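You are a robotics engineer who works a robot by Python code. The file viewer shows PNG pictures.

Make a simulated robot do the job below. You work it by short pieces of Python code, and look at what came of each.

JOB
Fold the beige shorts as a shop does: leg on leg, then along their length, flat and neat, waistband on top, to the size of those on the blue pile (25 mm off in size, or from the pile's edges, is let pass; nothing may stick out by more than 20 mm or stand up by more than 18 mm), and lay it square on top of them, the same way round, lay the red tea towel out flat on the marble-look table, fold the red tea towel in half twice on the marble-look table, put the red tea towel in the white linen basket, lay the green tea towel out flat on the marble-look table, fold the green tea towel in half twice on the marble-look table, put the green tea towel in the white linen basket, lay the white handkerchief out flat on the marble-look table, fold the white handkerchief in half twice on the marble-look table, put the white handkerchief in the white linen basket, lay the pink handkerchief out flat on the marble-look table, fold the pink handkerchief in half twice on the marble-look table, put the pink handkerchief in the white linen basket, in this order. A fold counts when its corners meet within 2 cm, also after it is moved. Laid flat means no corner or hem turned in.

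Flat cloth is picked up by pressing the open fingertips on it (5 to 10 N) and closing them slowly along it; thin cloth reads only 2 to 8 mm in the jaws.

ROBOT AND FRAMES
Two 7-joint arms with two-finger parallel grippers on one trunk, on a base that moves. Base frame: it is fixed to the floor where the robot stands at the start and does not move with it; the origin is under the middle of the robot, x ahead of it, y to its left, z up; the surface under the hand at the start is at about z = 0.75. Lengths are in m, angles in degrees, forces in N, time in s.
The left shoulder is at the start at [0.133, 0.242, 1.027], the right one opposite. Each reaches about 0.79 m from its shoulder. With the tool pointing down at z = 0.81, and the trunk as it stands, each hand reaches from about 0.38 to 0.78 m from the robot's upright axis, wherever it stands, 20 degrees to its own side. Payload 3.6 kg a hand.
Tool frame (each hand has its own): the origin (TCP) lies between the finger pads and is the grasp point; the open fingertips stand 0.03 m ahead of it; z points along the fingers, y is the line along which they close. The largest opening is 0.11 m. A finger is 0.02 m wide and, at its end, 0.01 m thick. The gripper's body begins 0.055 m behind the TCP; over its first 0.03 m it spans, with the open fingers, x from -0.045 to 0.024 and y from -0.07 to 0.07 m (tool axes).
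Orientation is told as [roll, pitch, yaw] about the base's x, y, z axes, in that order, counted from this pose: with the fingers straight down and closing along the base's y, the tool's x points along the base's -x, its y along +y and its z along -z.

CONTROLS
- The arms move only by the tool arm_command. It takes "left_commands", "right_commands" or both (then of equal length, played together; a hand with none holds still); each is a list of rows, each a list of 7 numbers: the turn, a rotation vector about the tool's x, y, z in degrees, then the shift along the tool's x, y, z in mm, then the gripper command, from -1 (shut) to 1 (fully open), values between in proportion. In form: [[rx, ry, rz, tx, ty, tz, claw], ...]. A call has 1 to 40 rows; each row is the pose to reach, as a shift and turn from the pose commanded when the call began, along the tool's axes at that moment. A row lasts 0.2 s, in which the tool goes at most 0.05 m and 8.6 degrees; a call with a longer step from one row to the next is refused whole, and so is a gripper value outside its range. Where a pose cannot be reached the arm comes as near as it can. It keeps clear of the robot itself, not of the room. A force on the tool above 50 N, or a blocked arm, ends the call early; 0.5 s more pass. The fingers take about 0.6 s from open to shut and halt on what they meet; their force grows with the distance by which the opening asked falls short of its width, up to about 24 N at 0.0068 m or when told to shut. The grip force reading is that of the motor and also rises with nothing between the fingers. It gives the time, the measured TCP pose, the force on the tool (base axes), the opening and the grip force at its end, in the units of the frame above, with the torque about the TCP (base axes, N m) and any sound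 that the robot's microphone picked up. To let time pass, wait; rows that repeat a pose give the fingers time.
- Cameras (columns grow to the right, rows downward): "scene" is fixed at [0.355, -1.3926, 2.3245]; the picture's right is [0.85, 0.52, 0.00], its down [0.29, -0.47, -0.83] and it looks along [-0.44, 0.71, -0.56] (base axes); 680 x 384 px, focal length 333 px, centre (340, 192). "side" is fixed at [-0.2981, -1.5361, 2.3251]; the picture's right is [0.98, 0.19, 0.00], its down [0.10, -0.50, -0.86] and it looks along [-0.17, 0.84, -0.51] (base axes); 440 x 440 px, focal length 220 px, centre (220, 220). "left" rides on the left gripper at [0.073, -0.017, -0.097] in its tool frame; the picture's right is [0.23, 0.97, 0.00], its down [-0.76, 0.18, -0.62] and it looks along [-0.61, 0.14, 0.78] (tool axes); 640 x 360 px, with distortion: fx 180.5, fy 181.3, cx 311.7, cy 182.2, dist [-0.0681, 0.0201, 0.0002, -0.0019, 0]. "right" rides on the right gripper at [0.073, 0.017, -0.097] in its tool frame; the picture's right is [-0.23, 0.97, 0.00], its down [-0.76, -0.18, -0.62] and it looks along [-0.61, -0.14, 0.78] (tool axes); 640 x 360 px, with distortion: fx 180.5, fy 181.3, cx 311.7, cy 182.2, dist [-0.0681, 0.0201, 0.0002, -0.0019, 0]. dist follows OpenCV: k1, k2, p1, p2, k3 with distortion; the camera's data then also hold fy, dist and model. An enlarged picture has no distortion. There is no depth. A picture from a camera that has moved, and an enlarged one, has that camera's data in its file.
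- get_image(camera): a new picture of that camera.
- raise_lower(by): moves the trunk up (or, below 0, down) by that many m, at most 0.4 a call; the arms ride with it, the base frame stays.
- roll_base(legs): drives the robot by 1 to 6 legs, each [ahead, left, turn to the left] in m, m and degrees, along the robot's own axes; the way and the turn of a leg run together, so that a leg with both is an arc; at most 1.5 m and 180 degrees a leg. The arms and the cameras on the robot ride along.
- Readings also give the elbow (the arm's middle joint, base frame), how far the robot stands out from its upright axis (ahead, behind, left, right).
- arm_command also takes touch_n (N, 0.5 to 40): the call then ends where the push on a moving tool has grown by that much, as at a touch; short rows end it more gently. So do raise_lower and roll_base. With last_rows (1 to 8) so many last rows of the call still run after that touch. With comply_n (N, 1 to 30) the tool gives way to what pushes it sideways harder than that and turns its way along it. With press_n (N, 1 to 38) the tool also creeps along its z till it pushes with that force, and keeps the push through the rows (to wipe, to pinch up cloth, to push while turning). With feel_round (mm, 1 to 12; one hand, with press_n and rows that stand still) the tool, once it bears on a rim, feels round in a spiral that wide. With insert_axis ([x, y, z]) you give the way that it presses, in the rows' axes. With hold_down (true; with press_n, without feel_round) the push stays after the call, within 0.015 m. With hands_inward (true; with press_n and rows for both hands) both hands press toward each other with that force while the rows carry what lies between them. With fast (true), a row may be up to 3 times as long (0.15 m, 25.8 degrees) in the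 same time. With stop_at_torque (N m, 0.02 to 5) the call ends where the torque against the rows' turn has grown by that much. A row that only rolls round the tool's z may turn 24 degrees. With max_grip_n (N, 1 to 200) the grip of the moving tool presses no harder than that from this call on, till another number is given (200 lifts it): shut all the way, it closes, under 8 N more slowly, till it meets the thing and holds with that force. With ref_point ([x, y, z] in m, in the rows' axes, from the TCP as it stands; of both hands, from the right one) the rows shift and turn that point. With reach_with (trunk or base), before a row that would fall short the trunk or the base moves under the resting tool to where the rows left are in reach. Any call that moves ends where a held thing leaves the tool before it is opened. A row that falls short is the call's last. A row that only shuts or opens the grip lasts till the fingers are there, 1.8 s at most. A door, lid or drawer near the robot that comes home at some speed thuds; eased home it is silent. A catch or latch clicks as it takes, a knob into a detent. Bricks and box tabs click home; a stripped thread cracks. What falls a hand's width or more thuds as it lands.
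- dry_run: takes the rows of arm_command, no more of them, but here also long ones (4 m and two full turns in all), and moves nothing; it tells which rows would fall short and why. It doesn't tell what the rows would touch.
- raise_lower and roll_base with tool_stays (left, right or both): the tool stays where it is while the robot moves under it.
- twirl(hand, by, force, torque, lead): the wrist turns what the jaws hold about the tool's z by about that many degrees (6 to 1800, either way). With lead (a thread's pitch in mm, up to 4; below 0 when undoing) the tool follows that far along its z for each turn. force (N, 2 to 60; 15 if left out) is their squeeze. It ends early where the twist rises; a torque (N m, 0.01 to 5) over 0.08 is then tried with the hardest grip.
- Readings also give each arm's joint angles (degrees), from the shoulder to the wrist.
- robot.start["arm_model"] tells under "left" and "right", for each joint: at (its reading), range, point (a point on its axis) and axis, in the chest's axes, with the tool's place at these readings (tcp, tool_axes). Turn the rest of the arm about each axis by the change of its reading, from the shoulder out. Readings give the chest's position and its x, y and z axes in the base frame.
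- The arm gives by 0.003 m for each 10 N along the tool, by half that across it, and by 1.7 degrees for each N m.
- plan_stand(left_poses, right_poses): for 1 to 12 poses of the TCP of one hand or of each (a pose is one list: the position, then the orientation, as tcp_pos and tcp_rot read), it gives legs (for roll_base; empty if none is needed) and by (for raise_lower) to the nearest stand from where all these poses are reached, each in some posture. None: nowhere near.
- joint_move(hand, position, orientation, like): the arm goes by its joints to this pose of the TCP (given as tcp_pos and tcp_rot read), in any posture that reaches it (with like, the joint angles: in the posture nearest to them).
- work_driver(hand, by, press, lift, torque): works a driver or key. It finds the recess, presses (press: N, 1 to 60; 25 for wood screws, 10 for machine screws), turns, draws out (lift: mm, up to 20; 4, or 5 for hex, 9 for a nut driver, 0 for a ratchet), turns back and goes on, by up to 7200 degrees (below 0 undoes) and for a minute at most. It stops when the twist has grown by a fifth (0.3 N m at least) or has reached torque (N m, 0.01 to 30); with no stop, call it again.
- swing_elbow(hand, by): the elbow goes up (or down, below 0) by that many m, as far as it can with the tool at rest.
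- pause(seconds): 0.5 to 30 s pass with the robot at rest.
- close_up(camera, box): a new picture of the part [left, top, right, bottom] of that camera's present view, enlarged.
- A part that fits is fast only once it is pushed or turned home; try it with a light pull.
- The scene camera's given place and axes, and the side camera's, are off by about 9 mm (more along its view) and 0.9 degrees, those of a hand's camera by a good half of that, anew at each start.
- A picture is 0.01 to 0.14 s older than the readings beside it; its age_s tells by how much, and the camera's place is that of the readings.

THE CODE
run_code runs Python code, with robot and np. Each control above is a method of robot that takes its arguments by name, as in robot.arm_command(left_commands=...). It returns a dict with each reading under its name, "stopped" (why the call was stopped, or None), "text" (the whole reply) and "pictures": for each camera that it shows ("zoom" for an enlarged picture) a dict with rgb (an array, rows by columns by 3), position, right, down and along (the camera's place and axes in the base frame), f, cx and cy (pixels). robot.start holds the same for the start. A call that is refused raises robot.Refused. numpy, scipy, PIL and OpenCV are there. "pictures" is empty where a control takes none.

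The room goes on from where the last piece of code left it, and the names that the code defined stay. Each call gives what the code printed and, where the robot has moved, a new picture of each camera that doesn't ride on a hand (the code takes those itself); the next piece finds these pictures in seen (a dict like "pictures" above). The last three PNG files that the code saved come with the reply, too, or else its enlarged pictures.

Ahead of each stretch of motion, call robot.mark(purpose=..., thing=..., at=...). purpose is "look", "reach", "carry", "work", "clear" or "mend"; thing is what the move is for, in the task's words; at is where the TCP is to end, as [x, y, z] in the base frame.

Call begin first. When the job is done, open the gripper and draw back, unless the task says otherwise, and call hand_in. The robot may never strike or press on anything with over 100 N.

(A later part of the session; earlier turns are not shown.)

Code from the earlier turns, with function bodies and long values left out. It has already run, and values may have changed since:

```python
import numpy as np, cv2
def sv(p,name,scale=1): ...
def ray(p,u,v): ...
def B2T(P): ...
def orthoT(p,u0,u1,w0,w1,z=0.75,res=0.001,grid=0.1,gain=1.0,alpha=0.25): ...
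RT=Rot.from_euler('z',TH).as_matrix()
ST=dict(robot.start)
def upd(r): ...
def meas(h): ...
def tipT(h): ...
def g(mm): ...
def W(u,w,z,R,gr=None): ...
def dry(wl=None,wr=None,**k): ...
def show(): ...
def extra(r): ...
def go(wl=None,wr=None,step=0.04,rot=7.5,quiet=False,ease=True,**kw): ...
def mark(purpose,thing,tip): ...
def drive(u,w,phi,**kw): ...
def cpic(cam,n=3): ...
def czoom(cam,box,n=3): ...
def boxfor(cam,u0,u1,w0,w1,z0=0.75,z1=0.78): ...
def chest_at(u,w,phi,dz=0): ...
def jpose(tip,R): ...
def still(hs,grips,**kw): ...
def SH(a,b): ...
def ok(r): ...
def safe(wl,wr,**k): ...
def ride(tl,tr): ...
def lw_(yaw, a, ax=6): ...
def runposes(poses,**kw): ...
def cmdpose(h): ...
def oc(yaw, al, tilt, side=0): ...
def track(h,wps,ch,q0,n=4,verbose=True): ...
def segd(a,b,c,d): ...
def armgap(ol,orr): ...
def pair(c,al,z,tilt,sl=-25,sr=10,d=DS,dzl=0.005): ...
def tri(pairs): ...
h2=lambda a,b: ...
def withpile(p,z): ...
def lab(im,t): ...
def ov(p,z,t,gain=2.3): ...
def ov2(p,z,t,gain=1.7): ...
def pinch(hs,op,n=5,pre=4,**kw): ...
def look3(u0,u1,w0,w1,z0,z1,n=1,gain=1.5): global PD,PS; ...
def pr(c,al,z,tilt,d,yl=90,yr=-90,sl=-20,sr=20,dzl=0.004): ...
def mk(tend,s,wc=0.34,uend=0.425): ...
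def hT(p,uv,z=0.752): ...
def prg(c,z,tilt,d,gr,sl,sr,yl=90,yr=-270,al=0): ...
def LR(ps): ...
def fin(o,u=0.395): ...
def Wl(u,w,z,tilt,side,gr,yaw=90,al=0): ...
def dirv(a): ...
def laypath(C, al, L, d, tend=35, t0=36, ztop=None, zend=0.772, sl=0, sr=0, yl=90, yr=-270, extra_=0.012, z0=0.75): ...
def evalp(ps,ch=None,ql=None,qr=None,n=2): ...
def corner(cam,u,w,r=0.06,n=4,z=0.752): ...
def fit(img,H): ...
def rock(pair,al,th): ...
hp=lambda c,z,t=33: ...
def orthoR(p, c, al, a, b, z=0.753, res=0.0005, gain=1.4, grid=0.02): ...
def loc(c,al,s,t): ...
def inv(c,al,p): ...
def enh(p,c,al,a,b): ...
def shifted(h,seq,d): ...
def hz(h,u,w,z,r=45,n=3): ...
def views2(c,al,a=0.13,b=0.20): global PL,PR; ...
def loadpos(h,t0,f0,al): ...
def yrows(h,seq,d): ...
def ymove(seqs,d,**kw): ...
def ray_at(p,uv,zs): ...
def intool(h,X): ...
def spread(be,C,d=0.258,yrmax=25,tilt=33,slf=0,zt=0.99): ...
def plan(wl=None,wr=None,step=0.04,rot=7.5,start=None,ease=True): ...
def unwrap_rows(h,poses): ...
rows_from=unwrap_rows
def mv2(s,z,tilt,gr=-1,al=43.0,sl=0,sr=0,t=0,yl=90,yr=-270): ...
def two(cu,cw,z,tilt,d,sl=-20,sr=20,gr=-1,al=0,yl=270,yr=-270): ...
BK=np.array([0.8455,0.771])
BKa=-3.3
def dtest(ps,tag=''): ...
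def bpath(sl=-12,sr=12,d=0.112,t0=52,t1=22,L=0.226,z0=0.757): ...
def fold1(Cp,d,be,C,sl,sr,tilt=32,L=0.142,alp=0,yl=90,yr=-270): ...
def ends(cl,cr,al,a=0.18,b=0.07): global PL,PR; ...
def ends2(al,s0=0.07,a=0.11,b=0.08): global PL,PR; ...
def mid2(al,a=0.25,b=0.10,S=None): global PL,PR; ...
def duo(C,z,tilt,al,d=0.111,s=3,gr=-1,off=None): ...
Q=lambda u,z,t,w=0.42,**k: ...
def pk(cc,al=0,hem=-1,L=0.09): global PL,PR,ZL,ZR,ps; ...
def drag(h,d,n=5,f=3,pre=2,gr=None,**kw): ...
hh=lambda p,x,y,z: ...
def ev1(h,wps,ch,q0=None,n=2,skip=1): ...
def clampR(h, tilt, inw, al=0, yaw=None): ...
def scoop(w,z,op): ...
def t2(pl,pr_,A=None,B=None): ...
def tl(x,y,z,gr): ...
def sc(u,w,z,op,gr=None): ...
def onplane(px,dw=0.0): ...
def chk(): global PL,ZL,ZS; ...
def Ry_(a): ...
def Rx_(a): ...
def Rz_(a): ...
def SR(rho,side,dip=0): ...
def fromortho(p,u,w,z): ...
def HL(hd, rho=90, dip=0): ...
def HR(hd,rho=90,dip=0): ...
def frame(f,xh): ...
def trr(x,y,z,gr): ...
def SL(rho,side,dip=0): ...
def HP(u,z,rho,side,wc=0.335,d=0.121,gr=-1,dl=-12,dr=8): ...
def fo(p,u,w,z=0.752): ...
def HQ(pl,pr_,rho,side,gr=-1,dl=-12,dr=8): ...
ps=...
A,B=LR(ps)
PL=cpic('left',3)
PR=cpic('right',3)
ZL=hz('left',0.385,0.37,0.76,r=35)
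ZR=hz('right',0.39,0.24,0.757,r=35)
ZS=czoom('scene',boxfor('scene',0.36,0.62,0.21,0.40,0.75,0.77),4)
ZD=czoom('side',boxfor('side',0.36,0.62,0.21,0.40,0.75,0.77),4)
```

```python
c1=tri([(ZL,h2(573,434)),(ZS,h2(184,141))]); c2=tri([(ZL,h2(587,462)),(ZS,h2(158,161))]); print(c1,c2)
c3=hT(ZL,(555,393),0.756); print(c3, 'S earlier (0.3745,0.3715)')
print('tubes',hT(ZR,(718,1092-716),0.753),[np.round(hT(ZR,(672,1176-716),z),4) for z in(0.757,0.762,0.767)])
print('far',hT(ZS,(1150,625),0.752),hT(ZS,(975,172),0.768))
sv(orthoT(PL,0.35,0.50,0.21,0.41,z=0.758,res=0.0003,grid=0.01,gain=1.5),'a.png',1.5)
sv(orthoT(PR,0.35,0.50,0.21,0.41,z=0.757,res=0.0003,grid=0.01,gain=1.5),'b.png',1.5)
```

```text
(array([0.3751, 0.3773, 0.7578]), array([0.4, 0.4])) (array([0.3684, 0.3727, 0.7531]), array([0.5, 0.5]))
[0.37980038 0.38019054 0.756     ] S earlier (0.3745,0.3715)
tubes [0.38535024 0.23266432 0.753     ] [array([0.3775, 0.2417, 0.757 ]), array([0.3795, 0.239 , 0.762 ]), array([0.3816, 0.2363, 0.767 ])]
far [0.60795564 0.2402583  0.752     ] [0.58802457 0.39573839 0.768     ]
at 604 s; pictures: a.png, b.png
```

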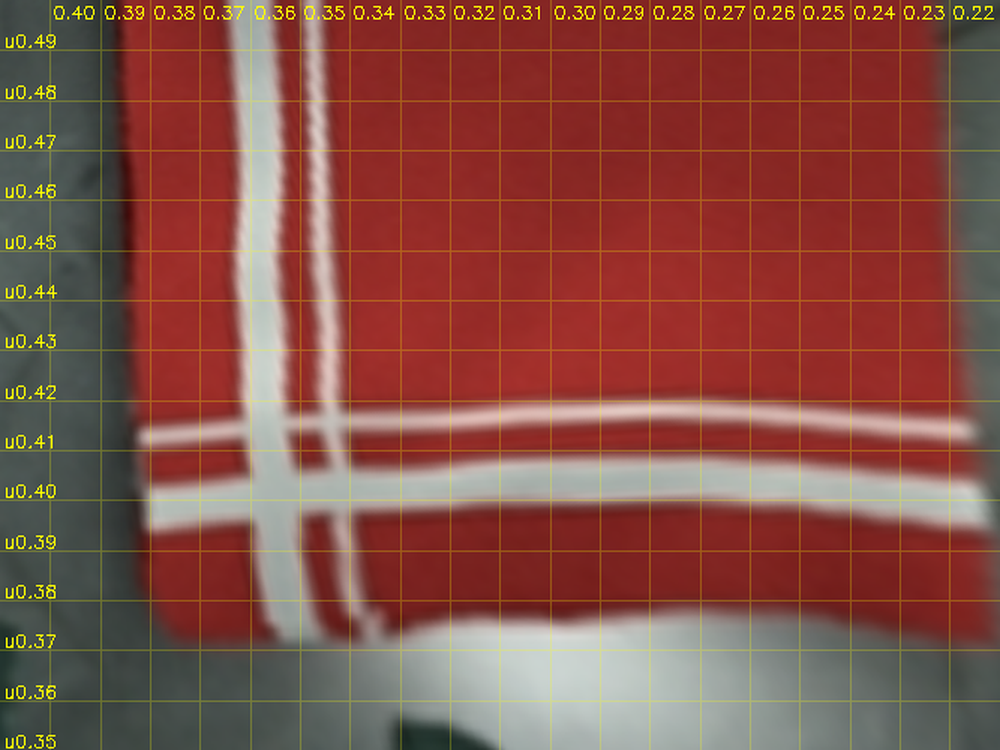

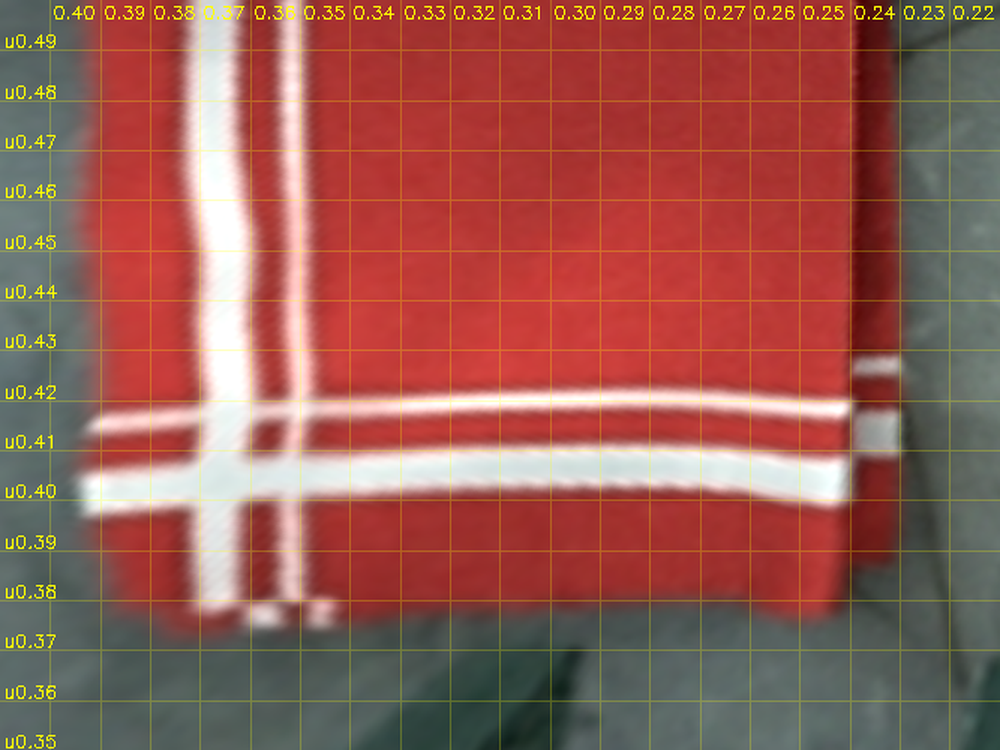

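```python
def grip_pts(op=0.0):
    P=[]
    for s in(-1,1):
        for z in np.linspace(0,-0.085,12):
            th=0.010 if z>-0.02 else 0.016
            for x in(-0.011,0.011):
                for y in(op/2,op/2+th): P.append((x,s*y,z))
    for z in(-0.085,-0.10,-0.115,-0.135):
        for y in np.linspace(-0.07,0.07,15):
            for x in(-0.024,0,0.024): P.append((x,y,z))
        for y in(-0.02,0,0.02): P.append((-0.048,y,z))
    for z in(-0.16,-0.19,-0.22,-0.25):
        for a in np.linspace(0,2*np.pi,10): P.append((0.05*np.cos(a),0.05*np.sin(a),z))
    for dx in(-0.018,0.018):
        for dy in(-0.035,0.035):
            for dz in(-0.03,0.012): P.append((0.073+dx,dy,-0.127+dz))
    return np.array(P)
def clear_basket(wp,op=0.0):
    X=np.array([B2T(p) for p in wp[0]+grip_pts(op)@wp[1].T]); a=np.radians(BKa)
    q=(X[:,:2]-np.array(BK)[:2])@np.array([[np.cos(a),-np.sin(a)],[np.sin(a),np.cos(a)]]); ax,ay=np.abs(q[:,0]),np.abs(q[:,1])
    out=np.hypot(np.maximum(ax-0.1485,0),np.maximum(ay-0.113,0)); inn=np.maximum(np.minimum(0.139-ax,0.1035-ay),0)
    d=np.hypot(out+inn,np.maximum(X[:,2]-0.823,0))
    dp=np.sqrt(np.maximum(X[:,0]-0.63,0)**2+np.maximum(np.abs(X[:,1]-0.768)-0.155,0)**2+np.maximum(X[:,2]-0.812,0)**2)
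    return round(d.min()*1000),round(dp.min()*1000)
for inw in(15,25):
    for tilt in(15,25,35,45):
        print(inw,tilt,[(z,[clear_basket(w,0.02) for w in two(0.765,0.775,z,tilt,0.122,sl=-inw,sr=inw,al=-3)]) for z in(0.775,0.79,0.805)])
for bu in(-0.15,-0.2,-0.24):
    for inw,tilt in((15,55),(25,55),(25,65),(35,60)):
        ps=[two(0.40,0.31,0.80,0,0.13,sl=-5,sr=5),two(0.27,0.31,0.76,tilt,0.16,sl=-inw,sr=inw),two(0.305,0.31,0.752,tilt,0.125,sl=-inw,sr=inw)]
        print(bu,inw,tilt,evalp(ps,chest_at(bu,0.335,0)))
```

```text
15 15 [(0.775, [(16, 58), (12, 46)]), (0.79, [(21, 65), (19, 54)]), (0.805, [(25, 75), (23, 64)])]
15 25 [(0.775, [(8, 41), (4, 32)]), (0.79, [(14, 49), (13, 38)]), (0.805, [(21, 58), (20, 47)])]
15 35 [(0.775, [(0, 25), (0, 15)]), (0.79, [(5, 33), (4, 23)]), (0.805, [(14, 42), (12, 32)])]
15 45 [(0.775, [(0, 6), (0, 0)]), (0.79, [(0, 16), (0, 6)]), (0.805, [(5, 26), (3, 17)])]
25 15 [(0.775, [(7, 58), (3, 45)]), (0.79, [(13, 63), (9, 50)]), (0.805, [(19, 71), (16, 59)])]
25 25 [(0.775, [(4, 42), (0, 31)]), (0.79, [(10, 49), (6, 38)]), (0.805, [(16, 57), (13, 44)])]
25 35 [(0.775, [(0, 26), (0, 15)]), (0.79, [(5, 34), (2, 23)]), (0.805, [(13, 42), (9, 31)])]
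25 45 [(0.775, [(0, 7), (0, 0)]), (0.79, [(0, 16), (0, 7)]), (0.805, [(5, 26), (3, 16)])]
-0.15 15 55  l e0.041/24 marg [47, 42, 35, 1, 1, 67, 1] minelbz 1.01 r e0.050/24 marg [54, 52, 30, 1, 1, 68, 1] minelbz 1.01 gap 0.147
-0.15 25 55  l e0.024/14 marg [42, 1, 42, 1, 1, 74, 11] minelbz 0.78 r e0.032/11 marg [50, 8, 48, 1, 1, 68, 13] minelbz 0.75 gap 0.147
-0.15 25 65  l e0.013/8 marg [39, 1, 42, 1, 1, 73, 8] minelbz 0.78 r e0.022/4 marg [45, 1, 45, 1, 1, 68, 11] minelbz 0.77 gap 0.147
-0.15 35 60  l e0.014/6 marg [47, 11, 42, 1, 1, 77, 11] minelbz 0.74 r e0.018/4 marg [54, 26, 47, 1, 1, 68, 14] minelbz 0.73 gap 0.147
-0.2 15 55  l e0.033/21 marg [48, 38, 34, 7, 1, 75, 1] minelbz 1.02 r e0.034/21 marg [52, 47, 29, 2, 1, 69, 1] minelbz 1.02 gap 0.147
-0.2 25 55  l e0.024/16 marg [48, 4, 40, 6, 1, 76, 15] minelbz 0.73 r e0.018/12 marg [54, 34, 49, 3, 1, 69, 22] minelbz 0.73 gap 0.147
-0.2 25 65  l e0.014/9 marg [48, 1, 40, 6, 1, 76, 11] minelbz 0.76 r e0.010/6 marg [54, 2, 44, 3, 1, 69, 14] minelbz 0.75 gap 0.147
-0.2 35 60  l e0.010/7 marg [48, 25, 40, 6, 1, 76, 15] minelbz 0.72 r e0.003/2 marg [54, 34, 49, 3, 1, 69, 24] minelbz 0.72 gap 0.147
-0.24 15 55  l e0.027/18 marg [48, 32, 33, 13, 1, 74, 1] minelbz 1.04 r e0.028/18 marg [53, 42, 28, 9, 1, 68, 1] minelbz 1.00 gap 0.147
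-0.24 25 55  l e0.023/15 marg [48, 32, 39, 12, 1, 74, 18] minelbz 0.76 r e0.015/10 marg [54, 42, 47, 9, 1, 68, 28] minelbz 0.75 gap 0.147
-0.24 25 65  l e0.015/10 marg [48, 1, 39, 12, 1, 74, 15] minelbz 0.74 r e0.011/7 marg [54, 11, 47, 9, 1, 68, 21] minelbz 0.72 gap 0.147
-0.24 35 60  l e0.008/6 marg [48, 32, 39, 12, 1, 74, 20] minelbz 0.72 r e0.002/1 marg [54, 41, 47, 9, 1, 68, 30] minelbz 0.73 gap 0.147
at 604 s; pictures: none, as the robot has not moved
```

```python
for bu in(-0.28,-0.33,-0.38):
    for inw,tilt in((15,45),(15,55),(22,50)):
        ps=[two(bu+0.57,0.31,0.80,10,0.13,sl=-8,sr=8),two(0.265,0.31,0.775,tilt,0.16,sl=-inw,sr=inw),two(0.305,0.31,0.745,tilt,0.125,sl=-inw,sr=inw)]
        print(bu,inw,tilt,evalp(ps,chest_at(bu,0.31,0)))
def BP(u,z,tilt,inw=15,w=0.773,d=0.122,gr=-1,al=-3): return two(u,w-(u-0.8455)*0.058,z,tilt,d,sl=-inw,sr=inw,gr=gr,al=al)
for bu,bw,ph in((0.06,0.65,5),(0.06,0.69,0),(0.075,0.68,3),(0.06,0.62,8)):
    ch=chest_at(bu,bw,ph)
    ps=[BP(0.70,1.07,30),BP(0.92,1.06,55),BP(0.925,0.97,55),BP(0.86,0.91,45),BP(0.80,0.84,32),BP(0.765,0.79,22)]
    A,B=LR(ps); ol=track('left',A,ch,[124,36,-103,109,-93,78,130],n=2,verbose=False); orr=track('right',B,ch,[124,36,-103,109,-93,78,130],n=2,verbose=False)
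    print(bu,bw,ph,'err',[round(max(x[1] for x in o[1:]),3) for o in(ol,orr)],'left elbow w',np.round([B2T(x[3][3])[1] for x in ol],2).tolist(),'q4',[round(min(x[0][3] for x in o)) for o in(ol,orr)])
```

```text
-0.28 15 45  l e0.009/6 marg [49, 50, 34, 15, 1, 81, 1] minelbz 1.02 r e0.010/6 marg [56, 51, 34, 15, 1, 73, 1] minelbz 1.01 gap 0.158
-0.28 15 55  l e0.022/15 marg [49, 50, 32, 15, 1, 81, 1] minelbz 1.02 r e0.022/15 marg [53, 51, 31, 15, 1, 73, 1] minelbz 1.02 gap 0.158
-0.28 22 50  l e0.014/9 marg [49, 50, 44, 14, 1, 81, 13] minelbz 0.97 r e0.014/10 marg [56, 51, 49, 15, 1, 73, 14] minelbz 0.96 gap 0.158
-0.33 15 45  l e0.004/3 marg [49, 50, 34, 24, 1, 81, 1] minelbz 1.01 r e0.004/3 marg [56, 51, 34, 24, 1, 73, 1] minelbz 1.01 gap 0.158
-0.33 15 55  l e0.016/12 marg [49, 50, 32, 24, 1, 81, 1] minelbz 1.02 r e0.016/12 marg [55, 51, 31, 24, 1, 73, 1] minelbz 1.02 gap 0.158
-0.33 22 50  l e0.008/6 marg [49, 50, 44, 23, 1, 81, 14] minelbz 0.96 r e0.009/6 marg [56, 51, 50, 24, 1, 73, 15] minelbz 0.95 gap 0.158
-0.38 15 45  l e0.000/0 marg [49, 50, 42, 33, 1, 81, 8] minelbz 0.98 r e0.000/0 marg [56, 51, 39, 31, 1, 73, 5] minelbz 0.97 gap 0.158
-0.38 15 55  l e0.011/8 marg [49, 50, 32, 32, 1, 81, 1] minelbz 1.01 r e0.011/9 marg [56, 50, 32, 31, 1, 73, 1] minelbz 1.01 gap 0.158
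-0.38 22 50  l e0.003/3 marg [49, 50, 44, 33, 1, 81, 14] minelbz 0.95 r e0.004/3 marg [56, 51, 51, 31, 1, 73, 15] minelbz 0.95 gap 0.158
0.06 0.65 5 err [np.float64(0.0), np.float64(0.0)] left elbow w [1.09, 1.08, 1.03, 0.91, 0.95, 0.96, 1.0, 1.03, 1.04, 1.05, 1.05, 1.05] q4 [16, 25]
0.06 0.69 0 err [np.float64(0.0), np.float64(0.002)] left elbow w [1.11, 1.1, 1.07, 0.99, 1.0, 1.01, 1.04, 1.06, 1.07, 1.08, 1.08, 1.08] q4 [41, 12]
0.075 0.68 3 err [np.float64(0.0), np.float64(0.0)] left elbow w [1.11, 1.1, 1.07, 0.99, 1.01, 1.01, 1.04, 1.06, 1.07, 1.08, 1.08, 1.08] q4 [43, 41]
0.06 0.62 8 err [np.float64(0.008), np.float64(0.0)] left elbow w [1.07, 1.06, 1.01, 0.89, 0.89, 0.89, 0.97, 1.0, 1.01, 1.02, 1.02, 1.02] q4 [11, 27]
at 604 s; pictures: none, as the robot has not moved
```

```python
def FP(u,z,tilt,hd,wc=0.31,d=0.125,gr=-1,side=0):  # hd: inward heading of the fingers, closing stays in the vertical plane
    return (W(u,wc+d/2,z,oc(270,-hd,tilt),gr),W(u,wc-d/2,z,oc(-270,hd,tilt),gr))
for du in(0.10,0.14,0.18):
  for t1 in(50,62):
    ps=[FP(0.30+du,0.82,40,80,d=0.2),FP(0.28+du,0.79,t1,55,d=0.18),FP(0.275+du,0.775,t1,28,d=0.15),two(0.28+du,0.31,0.765,55,0.135,sl=-15,sr=15),two(0.305+du,0.31,0.745,55,0.125,sl=-15,sr=15),two(0.34+du,0.31,0.85,35,0.125,sl=-15,sr=15),two(0.42+du,0.31,1.05,25,0.125,sl=-15,sr=15)]
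    dtest(ps,'%s %s'%(du,t1))
```

```text
0.1 50 26 left hand would fall short: row 10, 11, 12, 13, 14, 15, 16, 17, 18, 19 (row 10: joint 5 at its end (1 is at the shoulder); short by 0.006 m and 5.0 degrees; another posture of the arm reaches the last pose; with reach_with the robot looks for a place from which the rows are in reach)
right hand would fall short: row 11, 12, 13, 14, 15, 16, 17, 18, 19 (row 11: joint 4, 5 at its end (1 is at the shoulder); short by 0.0
0.1 62 27 left hand would fall short: row 11, 12, 13, 14, 15, 16, 17, 18, 19, 20, 21, 22, 23, 24, 25, 26, 27 (row 11: joint 5 at its end (1 is at the shoulder); short by 0.007 m and 5.0 degrees; another posture of the arm reaches the last pose; with reach_with the robot looks for a place from which the rows are in reach)
right hand would fall short: row 12, 13, 14, 15, 16, 17, 18, 19, 20, 21, 22, 23, 24, 25, 26, 27 (row 12: jo
0.14 50 26 left hand would fall short: row 11, 12, 13, 14, 15, 16, 17, 18, 19 (row 11: joint 5 at its end (1 is at the shoulder); short by 0.009 m and 7.0 degrees; another posture of the arm reaches the last pose; with reach_with the robot looks for a place from which the rows are in reach)
right hand would fall short: row 11, 12, 13, 14, 15, 16, 17, 18 (row 11: joint 5 at its end (1 is at the shoulder); short by 0.003 m and 2.
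0.14 62 27 every row is in reach
0.18 50 26 right hand would fall short: row 12, 13, 14, 15, 16, 17, 18 (row 12: joint 5 at its end (1 is at the shoulder); short by 0.006 m and 5.0 degrees; another posture of the arm reaches the last pose; with reach_with the robot looks for a place from which the rows are in reach)
0.18 62 27 every row is in reach
at 604 s; pictures: scene, side
```

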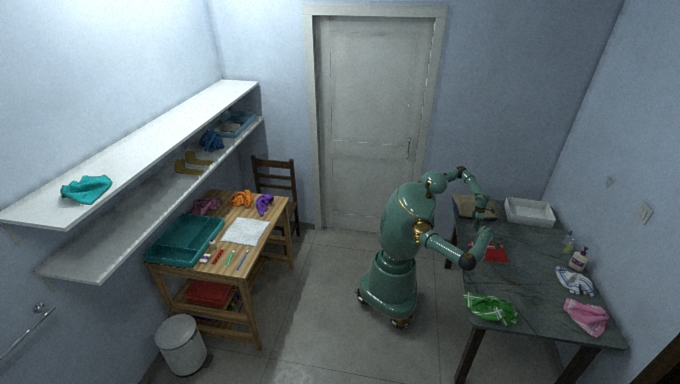

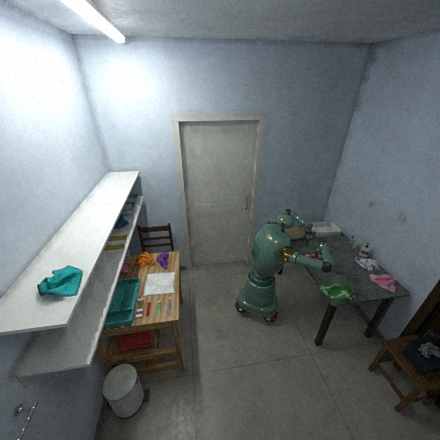

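```python
mark('reach','red tea towel',(0.47,0.315,0.76))
wl=[W(0.455,0.34,0.81,oc(180,0,0,-4),g(50)),W(0.47,0.315,0.763,oc(180,0,0,0),g(50))]
wr=[W(0.41,0.17,0.85,oc(-270,82,28),g(38)),W(0.42,0.16,0.84,oc(-270,80,40),g(38))]
r=dry(wl,wr)
if ok(r):
    go(wl,wr,step=0.025,quiet=True)
    mark('carry','red tea towel',(0.374,0.315,0.758))
    still(['left'],[g(50)]*4,press_n=3); print(tipT('left'),ST['left_force'])
    p,R=meas('left'); v=R.T@(RT@np.array([-96.,0,0]))
    rows=[[0,0,0,float(v[0]*s),float(v[1]*s),0,g(50)] for s in (0.0,0.06,0.18,0.34,0.52,0.70,0.86,0.96,1)]
    r=upd(robot.arm_command(left_commands=rows,press_n=3)); extra(r); show()
    go([W(0.378,0.33,0.79,oc(270,-88,6),g(46)),W(0.41,0.40,0.83,oc(270,-82,32),g(38))],None,step=0.025)
    PL=cpic('left',3); sv(orthoT(PL,0.25,0.45,0.20,0.42,z=0.757,res=0.0003,grid=0.01,gain=1.5),'a.png',1.3)
    ZS=czoom('scene',boxfor('scene',0.27,0.53,0.21,0.40,0.74,0.77),4); sv(np.clip(ZS['rgb']*1.8,0,255),'b.png',2)
```

```text
dry 5 rows: every row is in reach
  >> left joints allow a turn about the tool's z of: [210.0, -130.0] | right joints allow a turn about the tool's z of: [140.0, -200.0]
  >> left_mean force: [-0.75, 0.08, -0.69] | right_mean force: [-0.14, 0.1, -0.9] | left joints allow a turn about the tool's z of: [210.0, -130.0]
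[0.46997755 0.31420411 0.75810046] [-0.6, 0.3, 0.0]
  >> left joints allow a turn about the tool's z of: [240.0, -110.0]
left tip [0.3755 0.3144 0.7568] rot [0.2, -0.1, -159.9] F [0.6, 0.6, 2.9] w 0.0497 gf 0.1 elb [0.344 0.585 1.077] q [119.5, 6.7, -111.1, 99.3, -105.0, 81.5, 66.1]
right tip [0.4202 0.1598 0.8401] rot [-39.9, 0.0, -169.8] F [-0.1, 0.1, -0.8] w 0.0386 gf 0.2 elb [ 0.186 -0.179  1.019] q [105.5, 65.5, -89.7, 115.1, -86.0, 64.4, 33.8]
t 609.8 base [-0.099  0.335] -0.4 chest [0.015 0.335 1.033] stopped None
  >> left joints allow a turn about the tool's z of: [230.0, -110.0]
left tip [0.4095 0.4002 0.8298] rot [31.7, 0.1, -152.1] F [0.0, 0.2, -0.7] w 0.0386 gf 0.0 elb [0.274 0.777 1.045] q [113.8, 45.3, -98.2, 116.9, -98.8, 62.4, 60.1]
right tip [0.4203 0.1597 0.8401] rot [-39.9, 0.0, -169.8] F [-0.2, 0.2, -0.9] w 0.0386 gf 0.0 elb [ 0.186 -0.179  1.019] q [105.5, 65.5, -89.7, 115.1, -86.0, 64.4, 33.9]
t 612.0 base [-0.099  0.335] -0.4 chest [0.015 0.335 1.033] stopped None
at 612 s; pictures: scene, side, a.png, b.png
```

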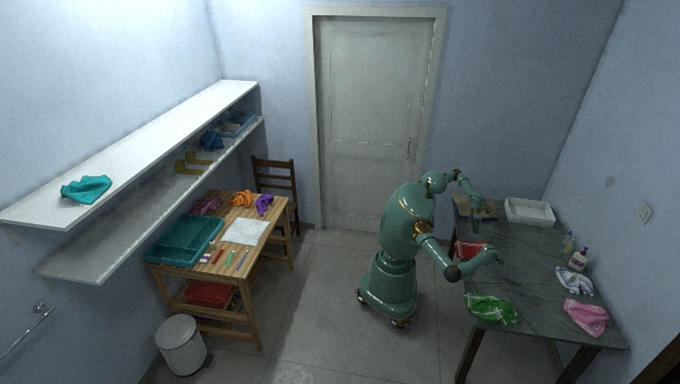

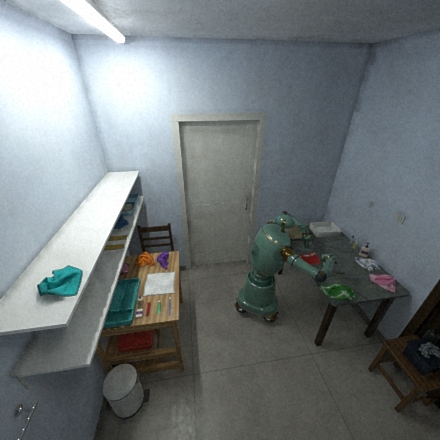

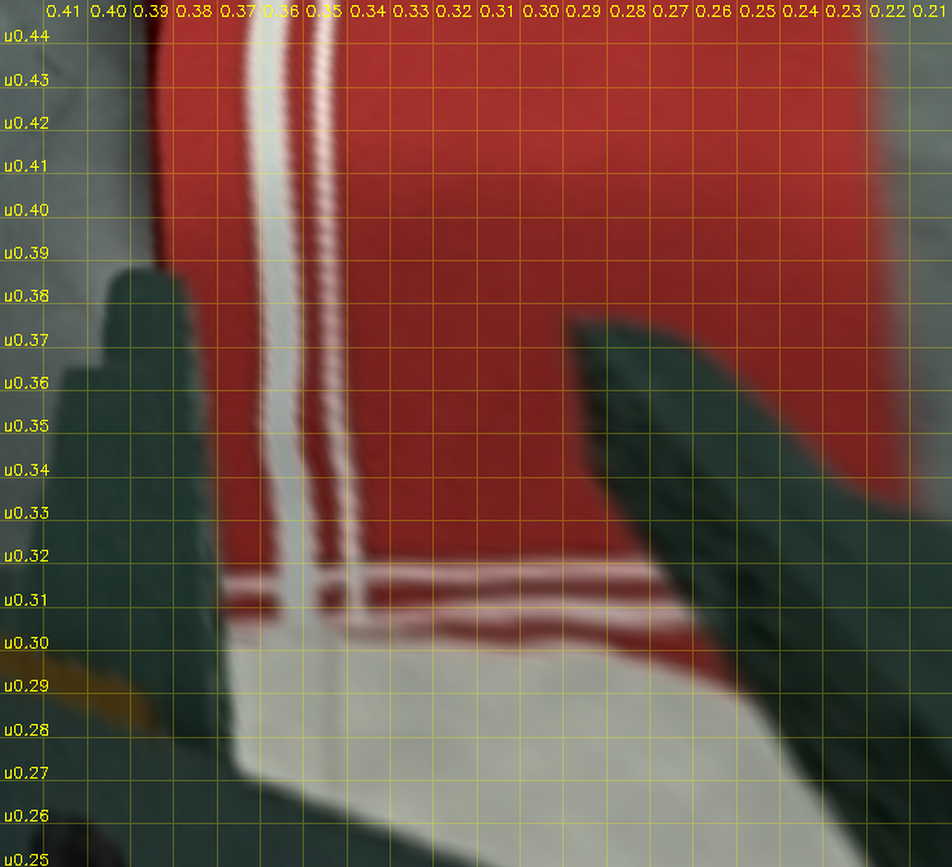

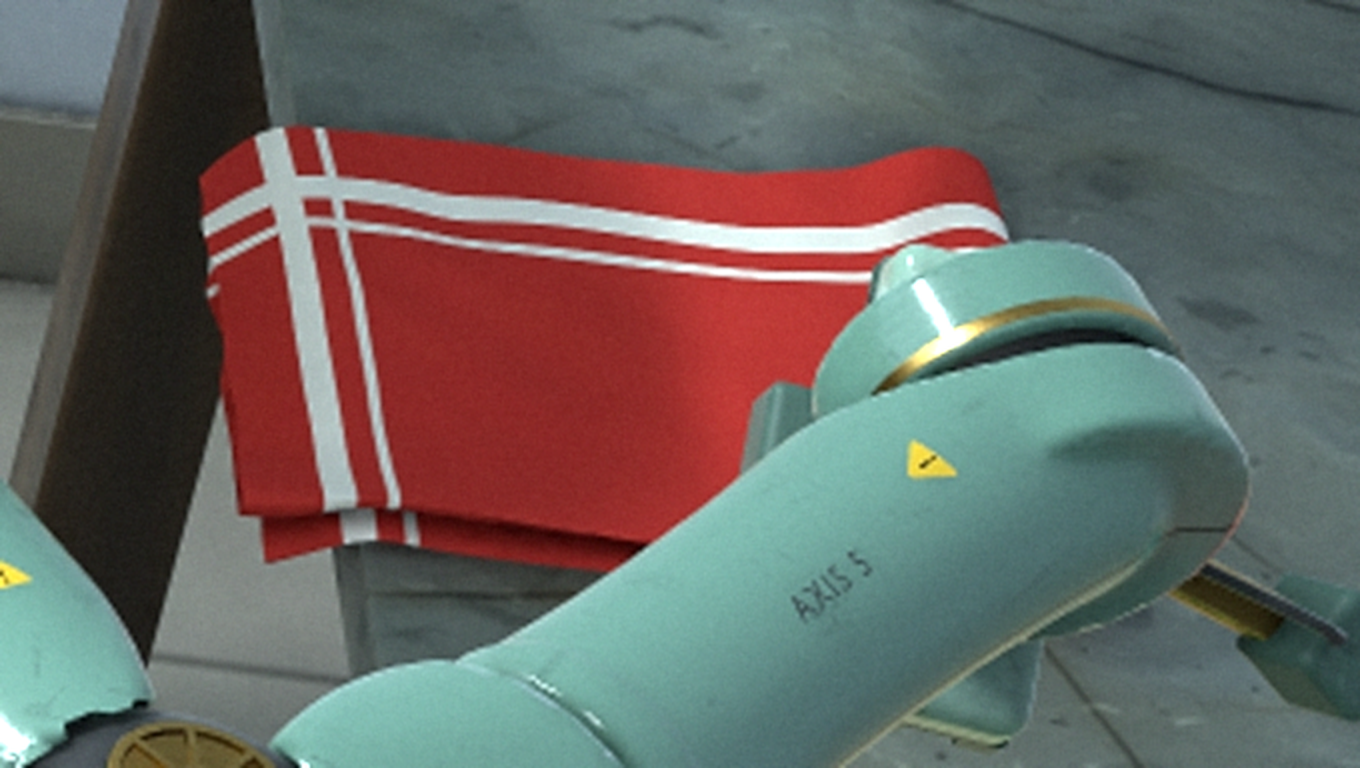

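```python
mark('reach','red tea towel',(0.25,0.31,0.75))
drive(-0.28,0.31,0)
def pre_seq(wc,tilt=85,u1=0.25,z1=0.752,op=56):
    return [FP(0.235,0.81,52,68,wc=wc,d=0.20,gr=g(42)),FP(0.235,0.79,68,48,wc=wc,d=0.17,gr=g(48)),FP(0.24,0.77,76,26,wc=wc,d=0.15,gr=g(op)),two(u1,wc,z1,tilt,0.15,sl=-15,sr=15,gr=g(op))]
ps=pre_seq(0.305)
post=[two(0.305,0.305,0.752,85,0.125,sl=-15,sr=15),two(0.32,0.305,0.83,65,0.125,sl=-15,sr=15),two(0.37,0.305,0.92,40,0.125,sl=-15,sr=15),two(0.41,0.305,1.0,27,0.125,sl=-15,sr=15),two(0.40,0.305,1.07,25,0.125,sl=-15,sr=15)]
r=dtest(ps+post)
```

```text
left tip [0.2288 0.3792 0.8302] rot [31.7, 0.1, -151.5] F [0.2, 0.3, -0.7] w 0.0386 gf 0.1 elb [0.091 0.756 1.045] q [113.8, 45.3, -98.1, 116.8, -98.7, 62.5, 60.1]
right tip [0.2412 0.1391 0.84  ] rot [-39.9, 0.1, -169.3] F [-0.4, 0.1, -0.8] w 0.0386 gf 0.0 elb [ 0.011 -0.202  1.019] q [105.5, 65.5, -89.7, 115.2, -86.1, 64.4, 33.9]
t 613.7 base [-0.282  0.309] 0.3 chest [-0.166  0.311  1.033] stopped None
 25 left hand would fall short: row 9, 10, 11, 12, 13, 14, 15, 16, 17, 18, 19, 20, 21, 22, 23, 24, 25 (row 9: joint 5 at its end (1 is at the shoulder); short by 0.008 m and 6.0 degrees; another posture of the arm reaches the last pose; with reach_with the robot looks for a place from which the rows are in reach)
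right hand would fall short: row 9, 10, 11, 12, 13, 14, 15, 16, 17, 18, 19, 20, 21, 22, 23, 24, 25 (row 9: jo
at 614 s; pictures: scene, side
```

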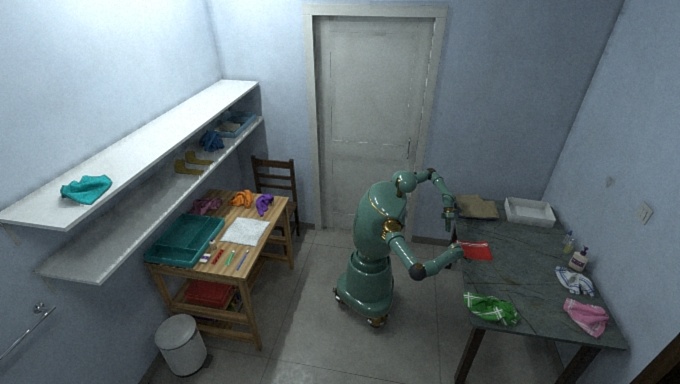

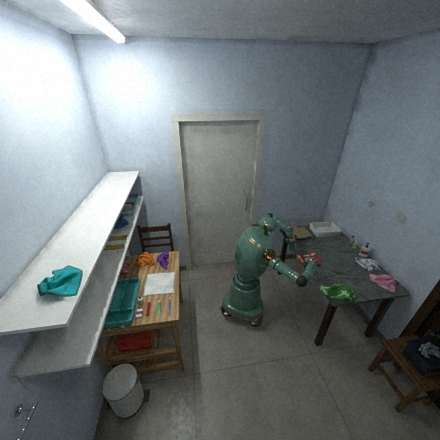

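```python
def short(ps):
    A,B=LR(ps); res=plan(A,B); N=len(res['left']); idx=list(range(N)) if N<=40 else list(np.round(np.linspace(0,N-1,40)).astype(int))
    r=robot.dry_run(**{h+'_commands':rows_from(h,[res[h][i] for i in idx]) for h in res}); t=r['text']
    return N,('L' if 'left hand would' in t else '-')+('R' if 'right hand would' in t else '-'),t
for hd in(75,65,58,50,42):
    for t2_ in(75,88):
        ps=[FP(0.24,0.81,48,hd+5,wc=0.305,d=0.19,gr=g(42)),FP(0.245,0.79,t2_,hd,wc=0.305,d=0.17,gr=g(48)),FP(0.245,0.77,t2_,hd/2+5,wc=0.305,d=0.15,gr=g(56)),two(0.25,0.305,0.752,85,0.15,sl=-15,sr=15,gr=g(56))]
        print(hd,t2_,short(ps)[:2],short(ps+post)[:2])
```

```text
75 75 (16, '--') (27, '--')
75 88 (17, '--') (29, '--')
65 75 (15, '--') (26, '--')
65 88 (16, '--') (28, '--')
58 75 (15, 'LR') (26, 'LR')
58 88 (16, 'LR') (28, 'LR')
50 75 (14, 'LR') (26, 'LR')
50 88 (16, 'LR') (27, 'LR')
42 75 (14, 'LR') (26, 'LR')
42 88 (16, 'LR') (27, 'LR')
at 614 s; pictures: scene, side
```

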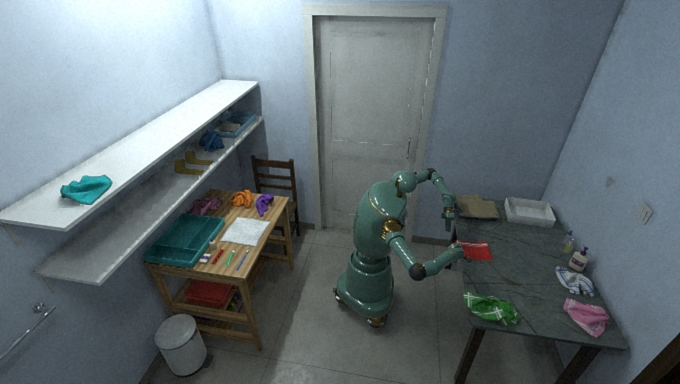

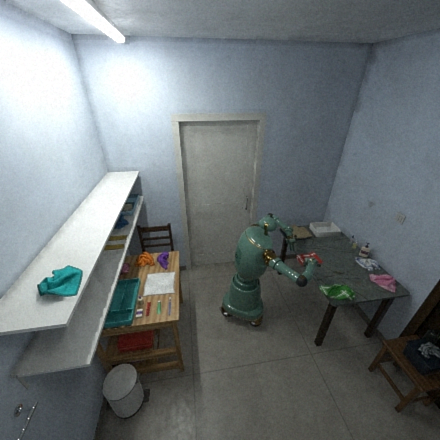

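```python
def flip_seq(wc,u1=0.245,z1=0.748,op=56,hd=70,d=0.14):
    return [FP(u1-0.005,0.81,48,hd+5,wc=wc,d=0.19,gr=g(42)),FP(u1,0.79,75,hd,wc=wc,d=0.17,gr=g(48)),FP(u1,0.77,77,hd/2+5,wc=wc,d=0.15,gr=g(op)),two(u1+0.008,wc,z1,85,d,sl=-15,sr=15,gr=g(op))]
ps=flip_seq(0.305); s=short(ps+post); print(s[:2])
if s[1]=='--':
    A,B=LR(ps); go(A,B)
    PL=cpic('left',3); PR=cpic('right',3); sv(np.clip(np.vstack([PL['rgb'],PR['rgb']])*1.5,0,255),'a.png',1.5)
    ZL=hz('left',0.29,0.37,0.748,r=45); ZR=hz('right',0.29,0.245,0.752,r=45); sv(np.clip(np.vstack([ZL['rgb'],ZR['rgb']])*1.8,0,255),'b.png',2)
    ZS=czoom('scene',boxfor('scene',0.24,0.40,0.21,0.40,0.73,0.77),4); sv(np.clip(ZS['rgb']*1.8,0,255),'c.png',2)
```

```text
(27, '--')
  >> left joints allow a turn about the tool's z of: [270.0, -250.0] | right joints allow a turn about the tool's z of: [250.0, -260.0]
left tip [0.2527 0.3751 0.7524] rot [85.0, -1.4, -85.0] F [1.2, 0.7, -2.9] w 0.057 gf 0.1 elb [0.035 0.715 0.831] q [62.6, 36.4, -98.4, 122.7, -20.1, -91.8, 35.1]
right tip [0.2532 0.235  0.7483] rot [-85.3, -1.3, 125.0] F [0.2, -0.2, -1.1] w 0.0556 gf 0.0 elb [ 0.024 -0.105  0.829] q [59.8, 39.1, -96.1, 122.9, -23.6, -88.7, 34.3]
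t 617.2 base [-0.282  0.309] 0.3 chest [-0.166  0.311  1.033] stopped None
at 617 s; pictures: scene, side, a.png, b.png, c.png
```

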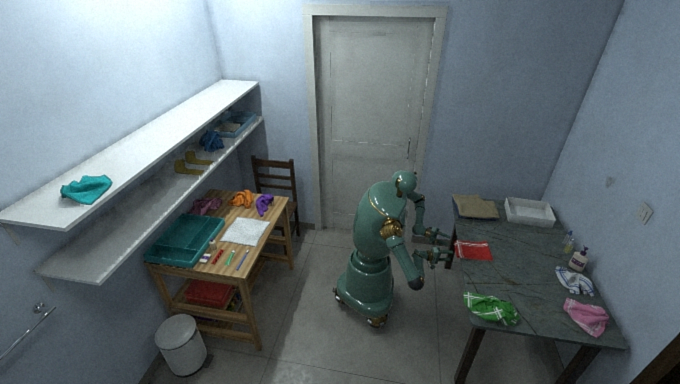

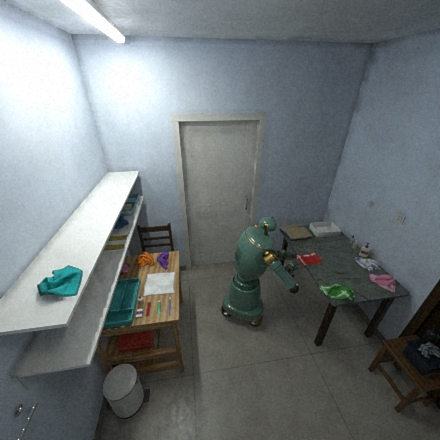

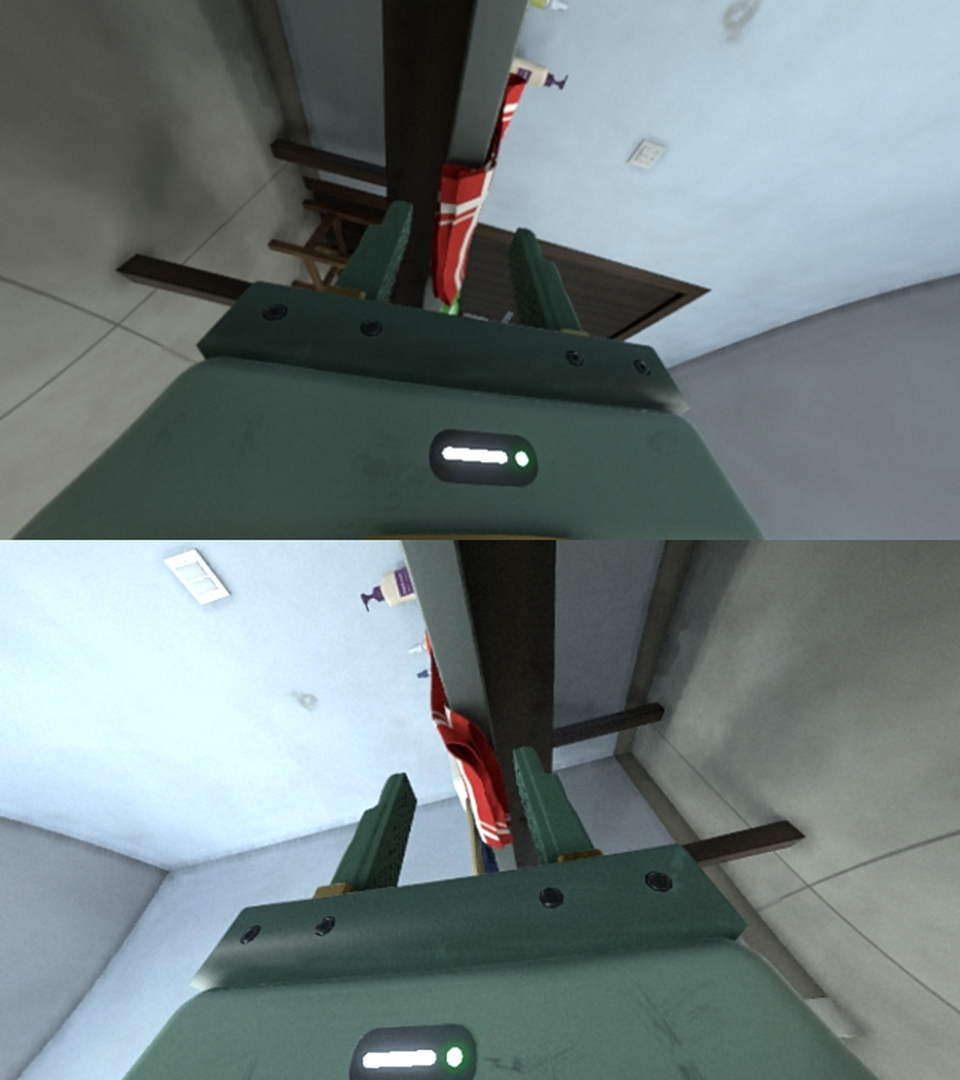

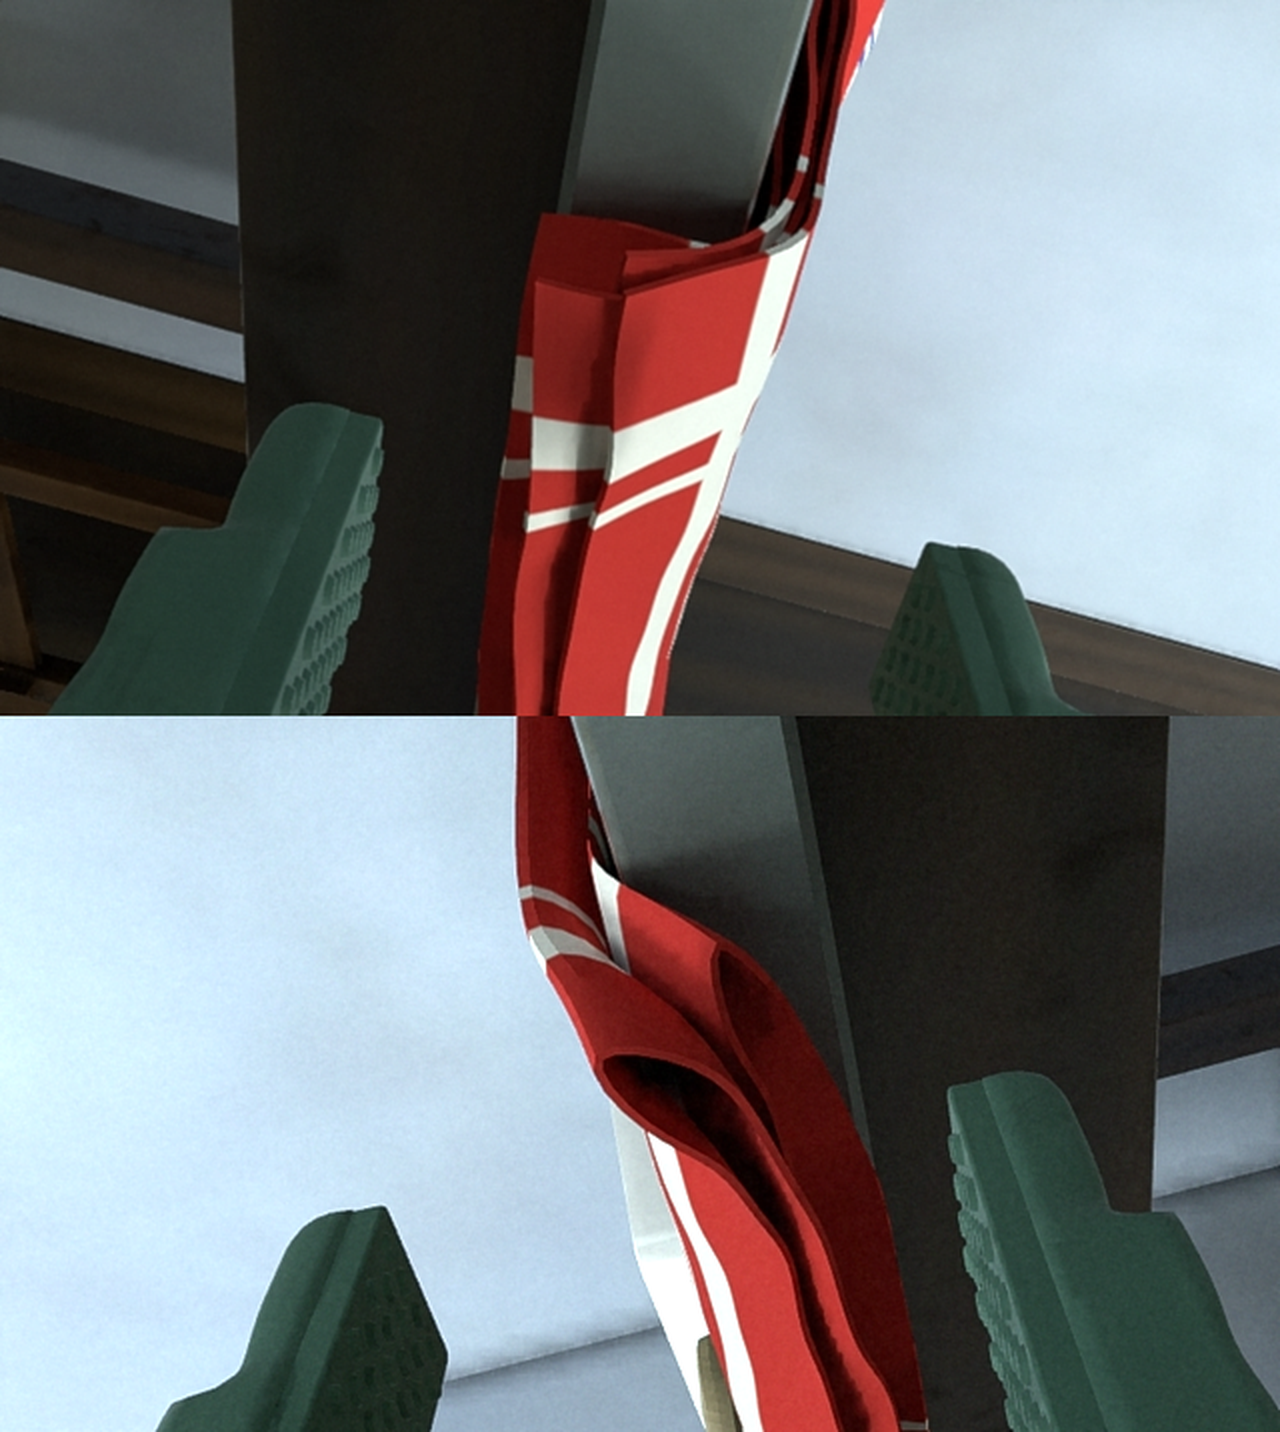

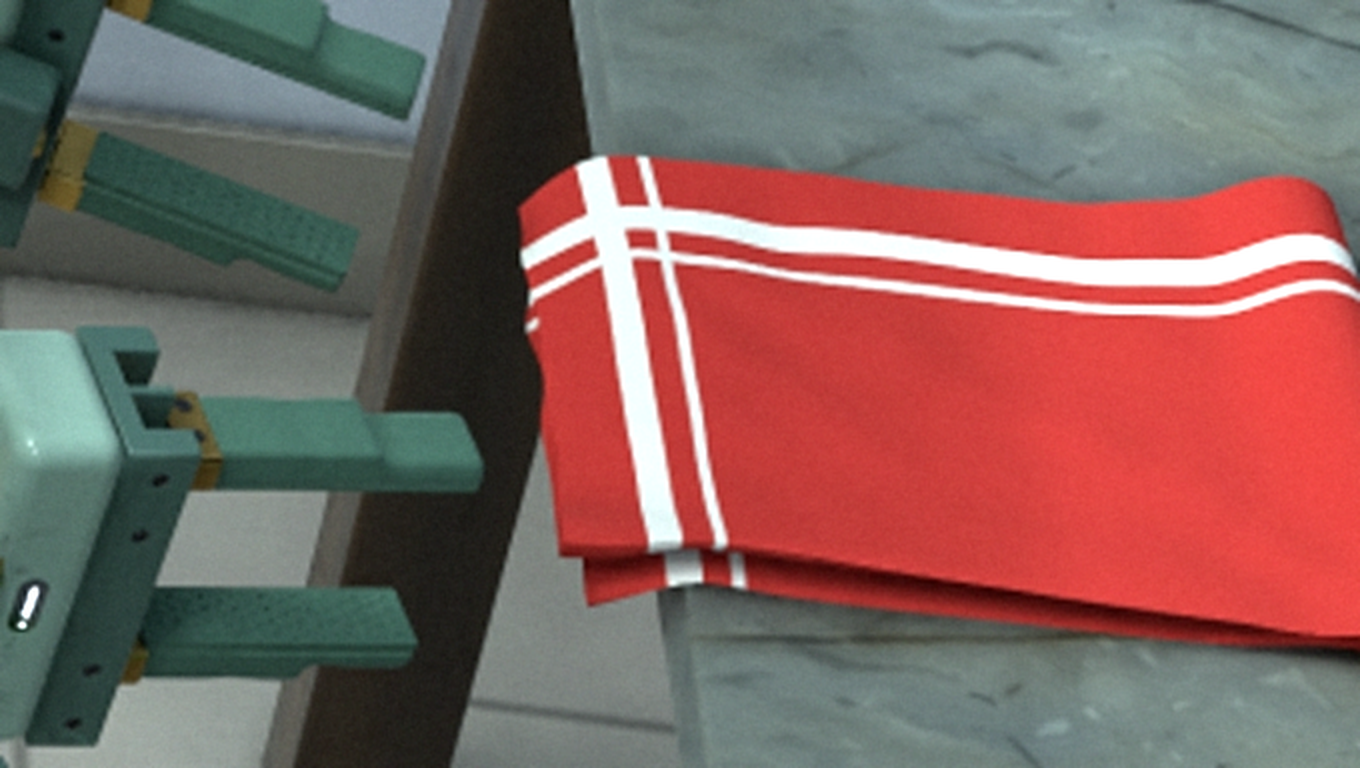

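```python
def onw(p,px,w):
    o=B2T(p['position']); d=B2T(ray(p,*h2(*px))); return np.round(o+d*(w-o[1])/d[1],4)
def onu(p,px,u):
    o=B2T(p['position']); d=B2T(ray(p,*h2(*px))); return np.round(o+d*(u-o[0])/d[0],4)
print(B2T(ZL['position']),B2T(ZR['position']))
print('top corner tri',tri([(ZL,h2(622,295)),(ZS,h2(519,206))]),'top wide',tri([(ZL,h2(790,245)),(ZS,h2(592,158))]))
for n,px,w in(('bottom',(541,214),0.3715),('T',(627,252),0.380),('second',(536,279),0.373),('top',(622,295),0.377),('top wide',(790,245),0.379),('T wide',(775,225),0.381),('bottom wide',(695,243),0.3725)): print(n,onw(ZL,px,w))
print('table top edge L',onu(ZL,(775,130),0.310),onu(ZL,(745,225),0.310),'bottom edge',onu(ZL,(575,200),0.310))
print('upper tube',tri([(ZR,h2(597,1062-716)),(ZS,h2(561,556))]),'lower tube',tri([(ZR,h2(718,950-716)),(ZS,h2(588,605))]))
print('table edge R',onu(ZR,(590,790-716),0.3145),onu(ZR,(800,800-716),0.3145))
for px in[(770,985),(820,1060),(865,1140),(895,1250),(915,1350)]: print(px,[onu(ZR,(px[0],px[1]-716),u) for u in(0.292,0.30)])
```

```text
[0.14291724 0.48082951 0.74557105] [0.14850289 0.13054908 0.73919059]
top corner tri (array([0.2892, 0.3781, 0.7403]), array([3.1, 3.1])) top wide (array([0.3053, 0.3813, 0.7588]), array([3.3, 3.3]))
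bottom [0.3147 0.3715 0.7289]
T [0.299  0.38   0.7417]
second [0.2982 0.373  0.7314]
top [0.2945 0.377  0.7425]
top wide [0.3133 0.379  0.762 ]
T wide [0.3135 0.381  0.7592]
bottom wide [0.3175 0.3725 0.7499]
table top edge L [0.31   0.3949 0.7552] [0.31   0.3818 0.7553] bottom edge [0.31   0.3779 0.7333]
upper tube (array([0.2826, 0.229 , 0.7533]), array([4.3, 4.3])) lower tube (array([0.2933, 0.2278, 0.7373]), array([3.1, 3.1]))
table edge R [0.3145 0.2189 0.7494] [0.3145 0.2278 0.7245]
(770, 985) [array([0.292 , 0.2367, 0.734 ]), array([0.3   , 0.2426, 0.7337])]
(820, 1060) [array([0.292 , 0.2499, 0.7298]), array([0.3   , 0.2565, 0.7293])]
(865, 1140) [array([0.292 , 0.2654, 0.7259]), array([0.3   , 0.2729, 0.7251])]
(895, 1250) [array([0.292 , 0.2885, 0.7243]), array([0.3   , 0.2973, 0.7234])]
(915, 1350) [array([0.292 , 0.3132, 0.7237]), array([0.3   , 0.3234, 0.7229])]
at 617 s; pictures: none, as the robot has not moved
```

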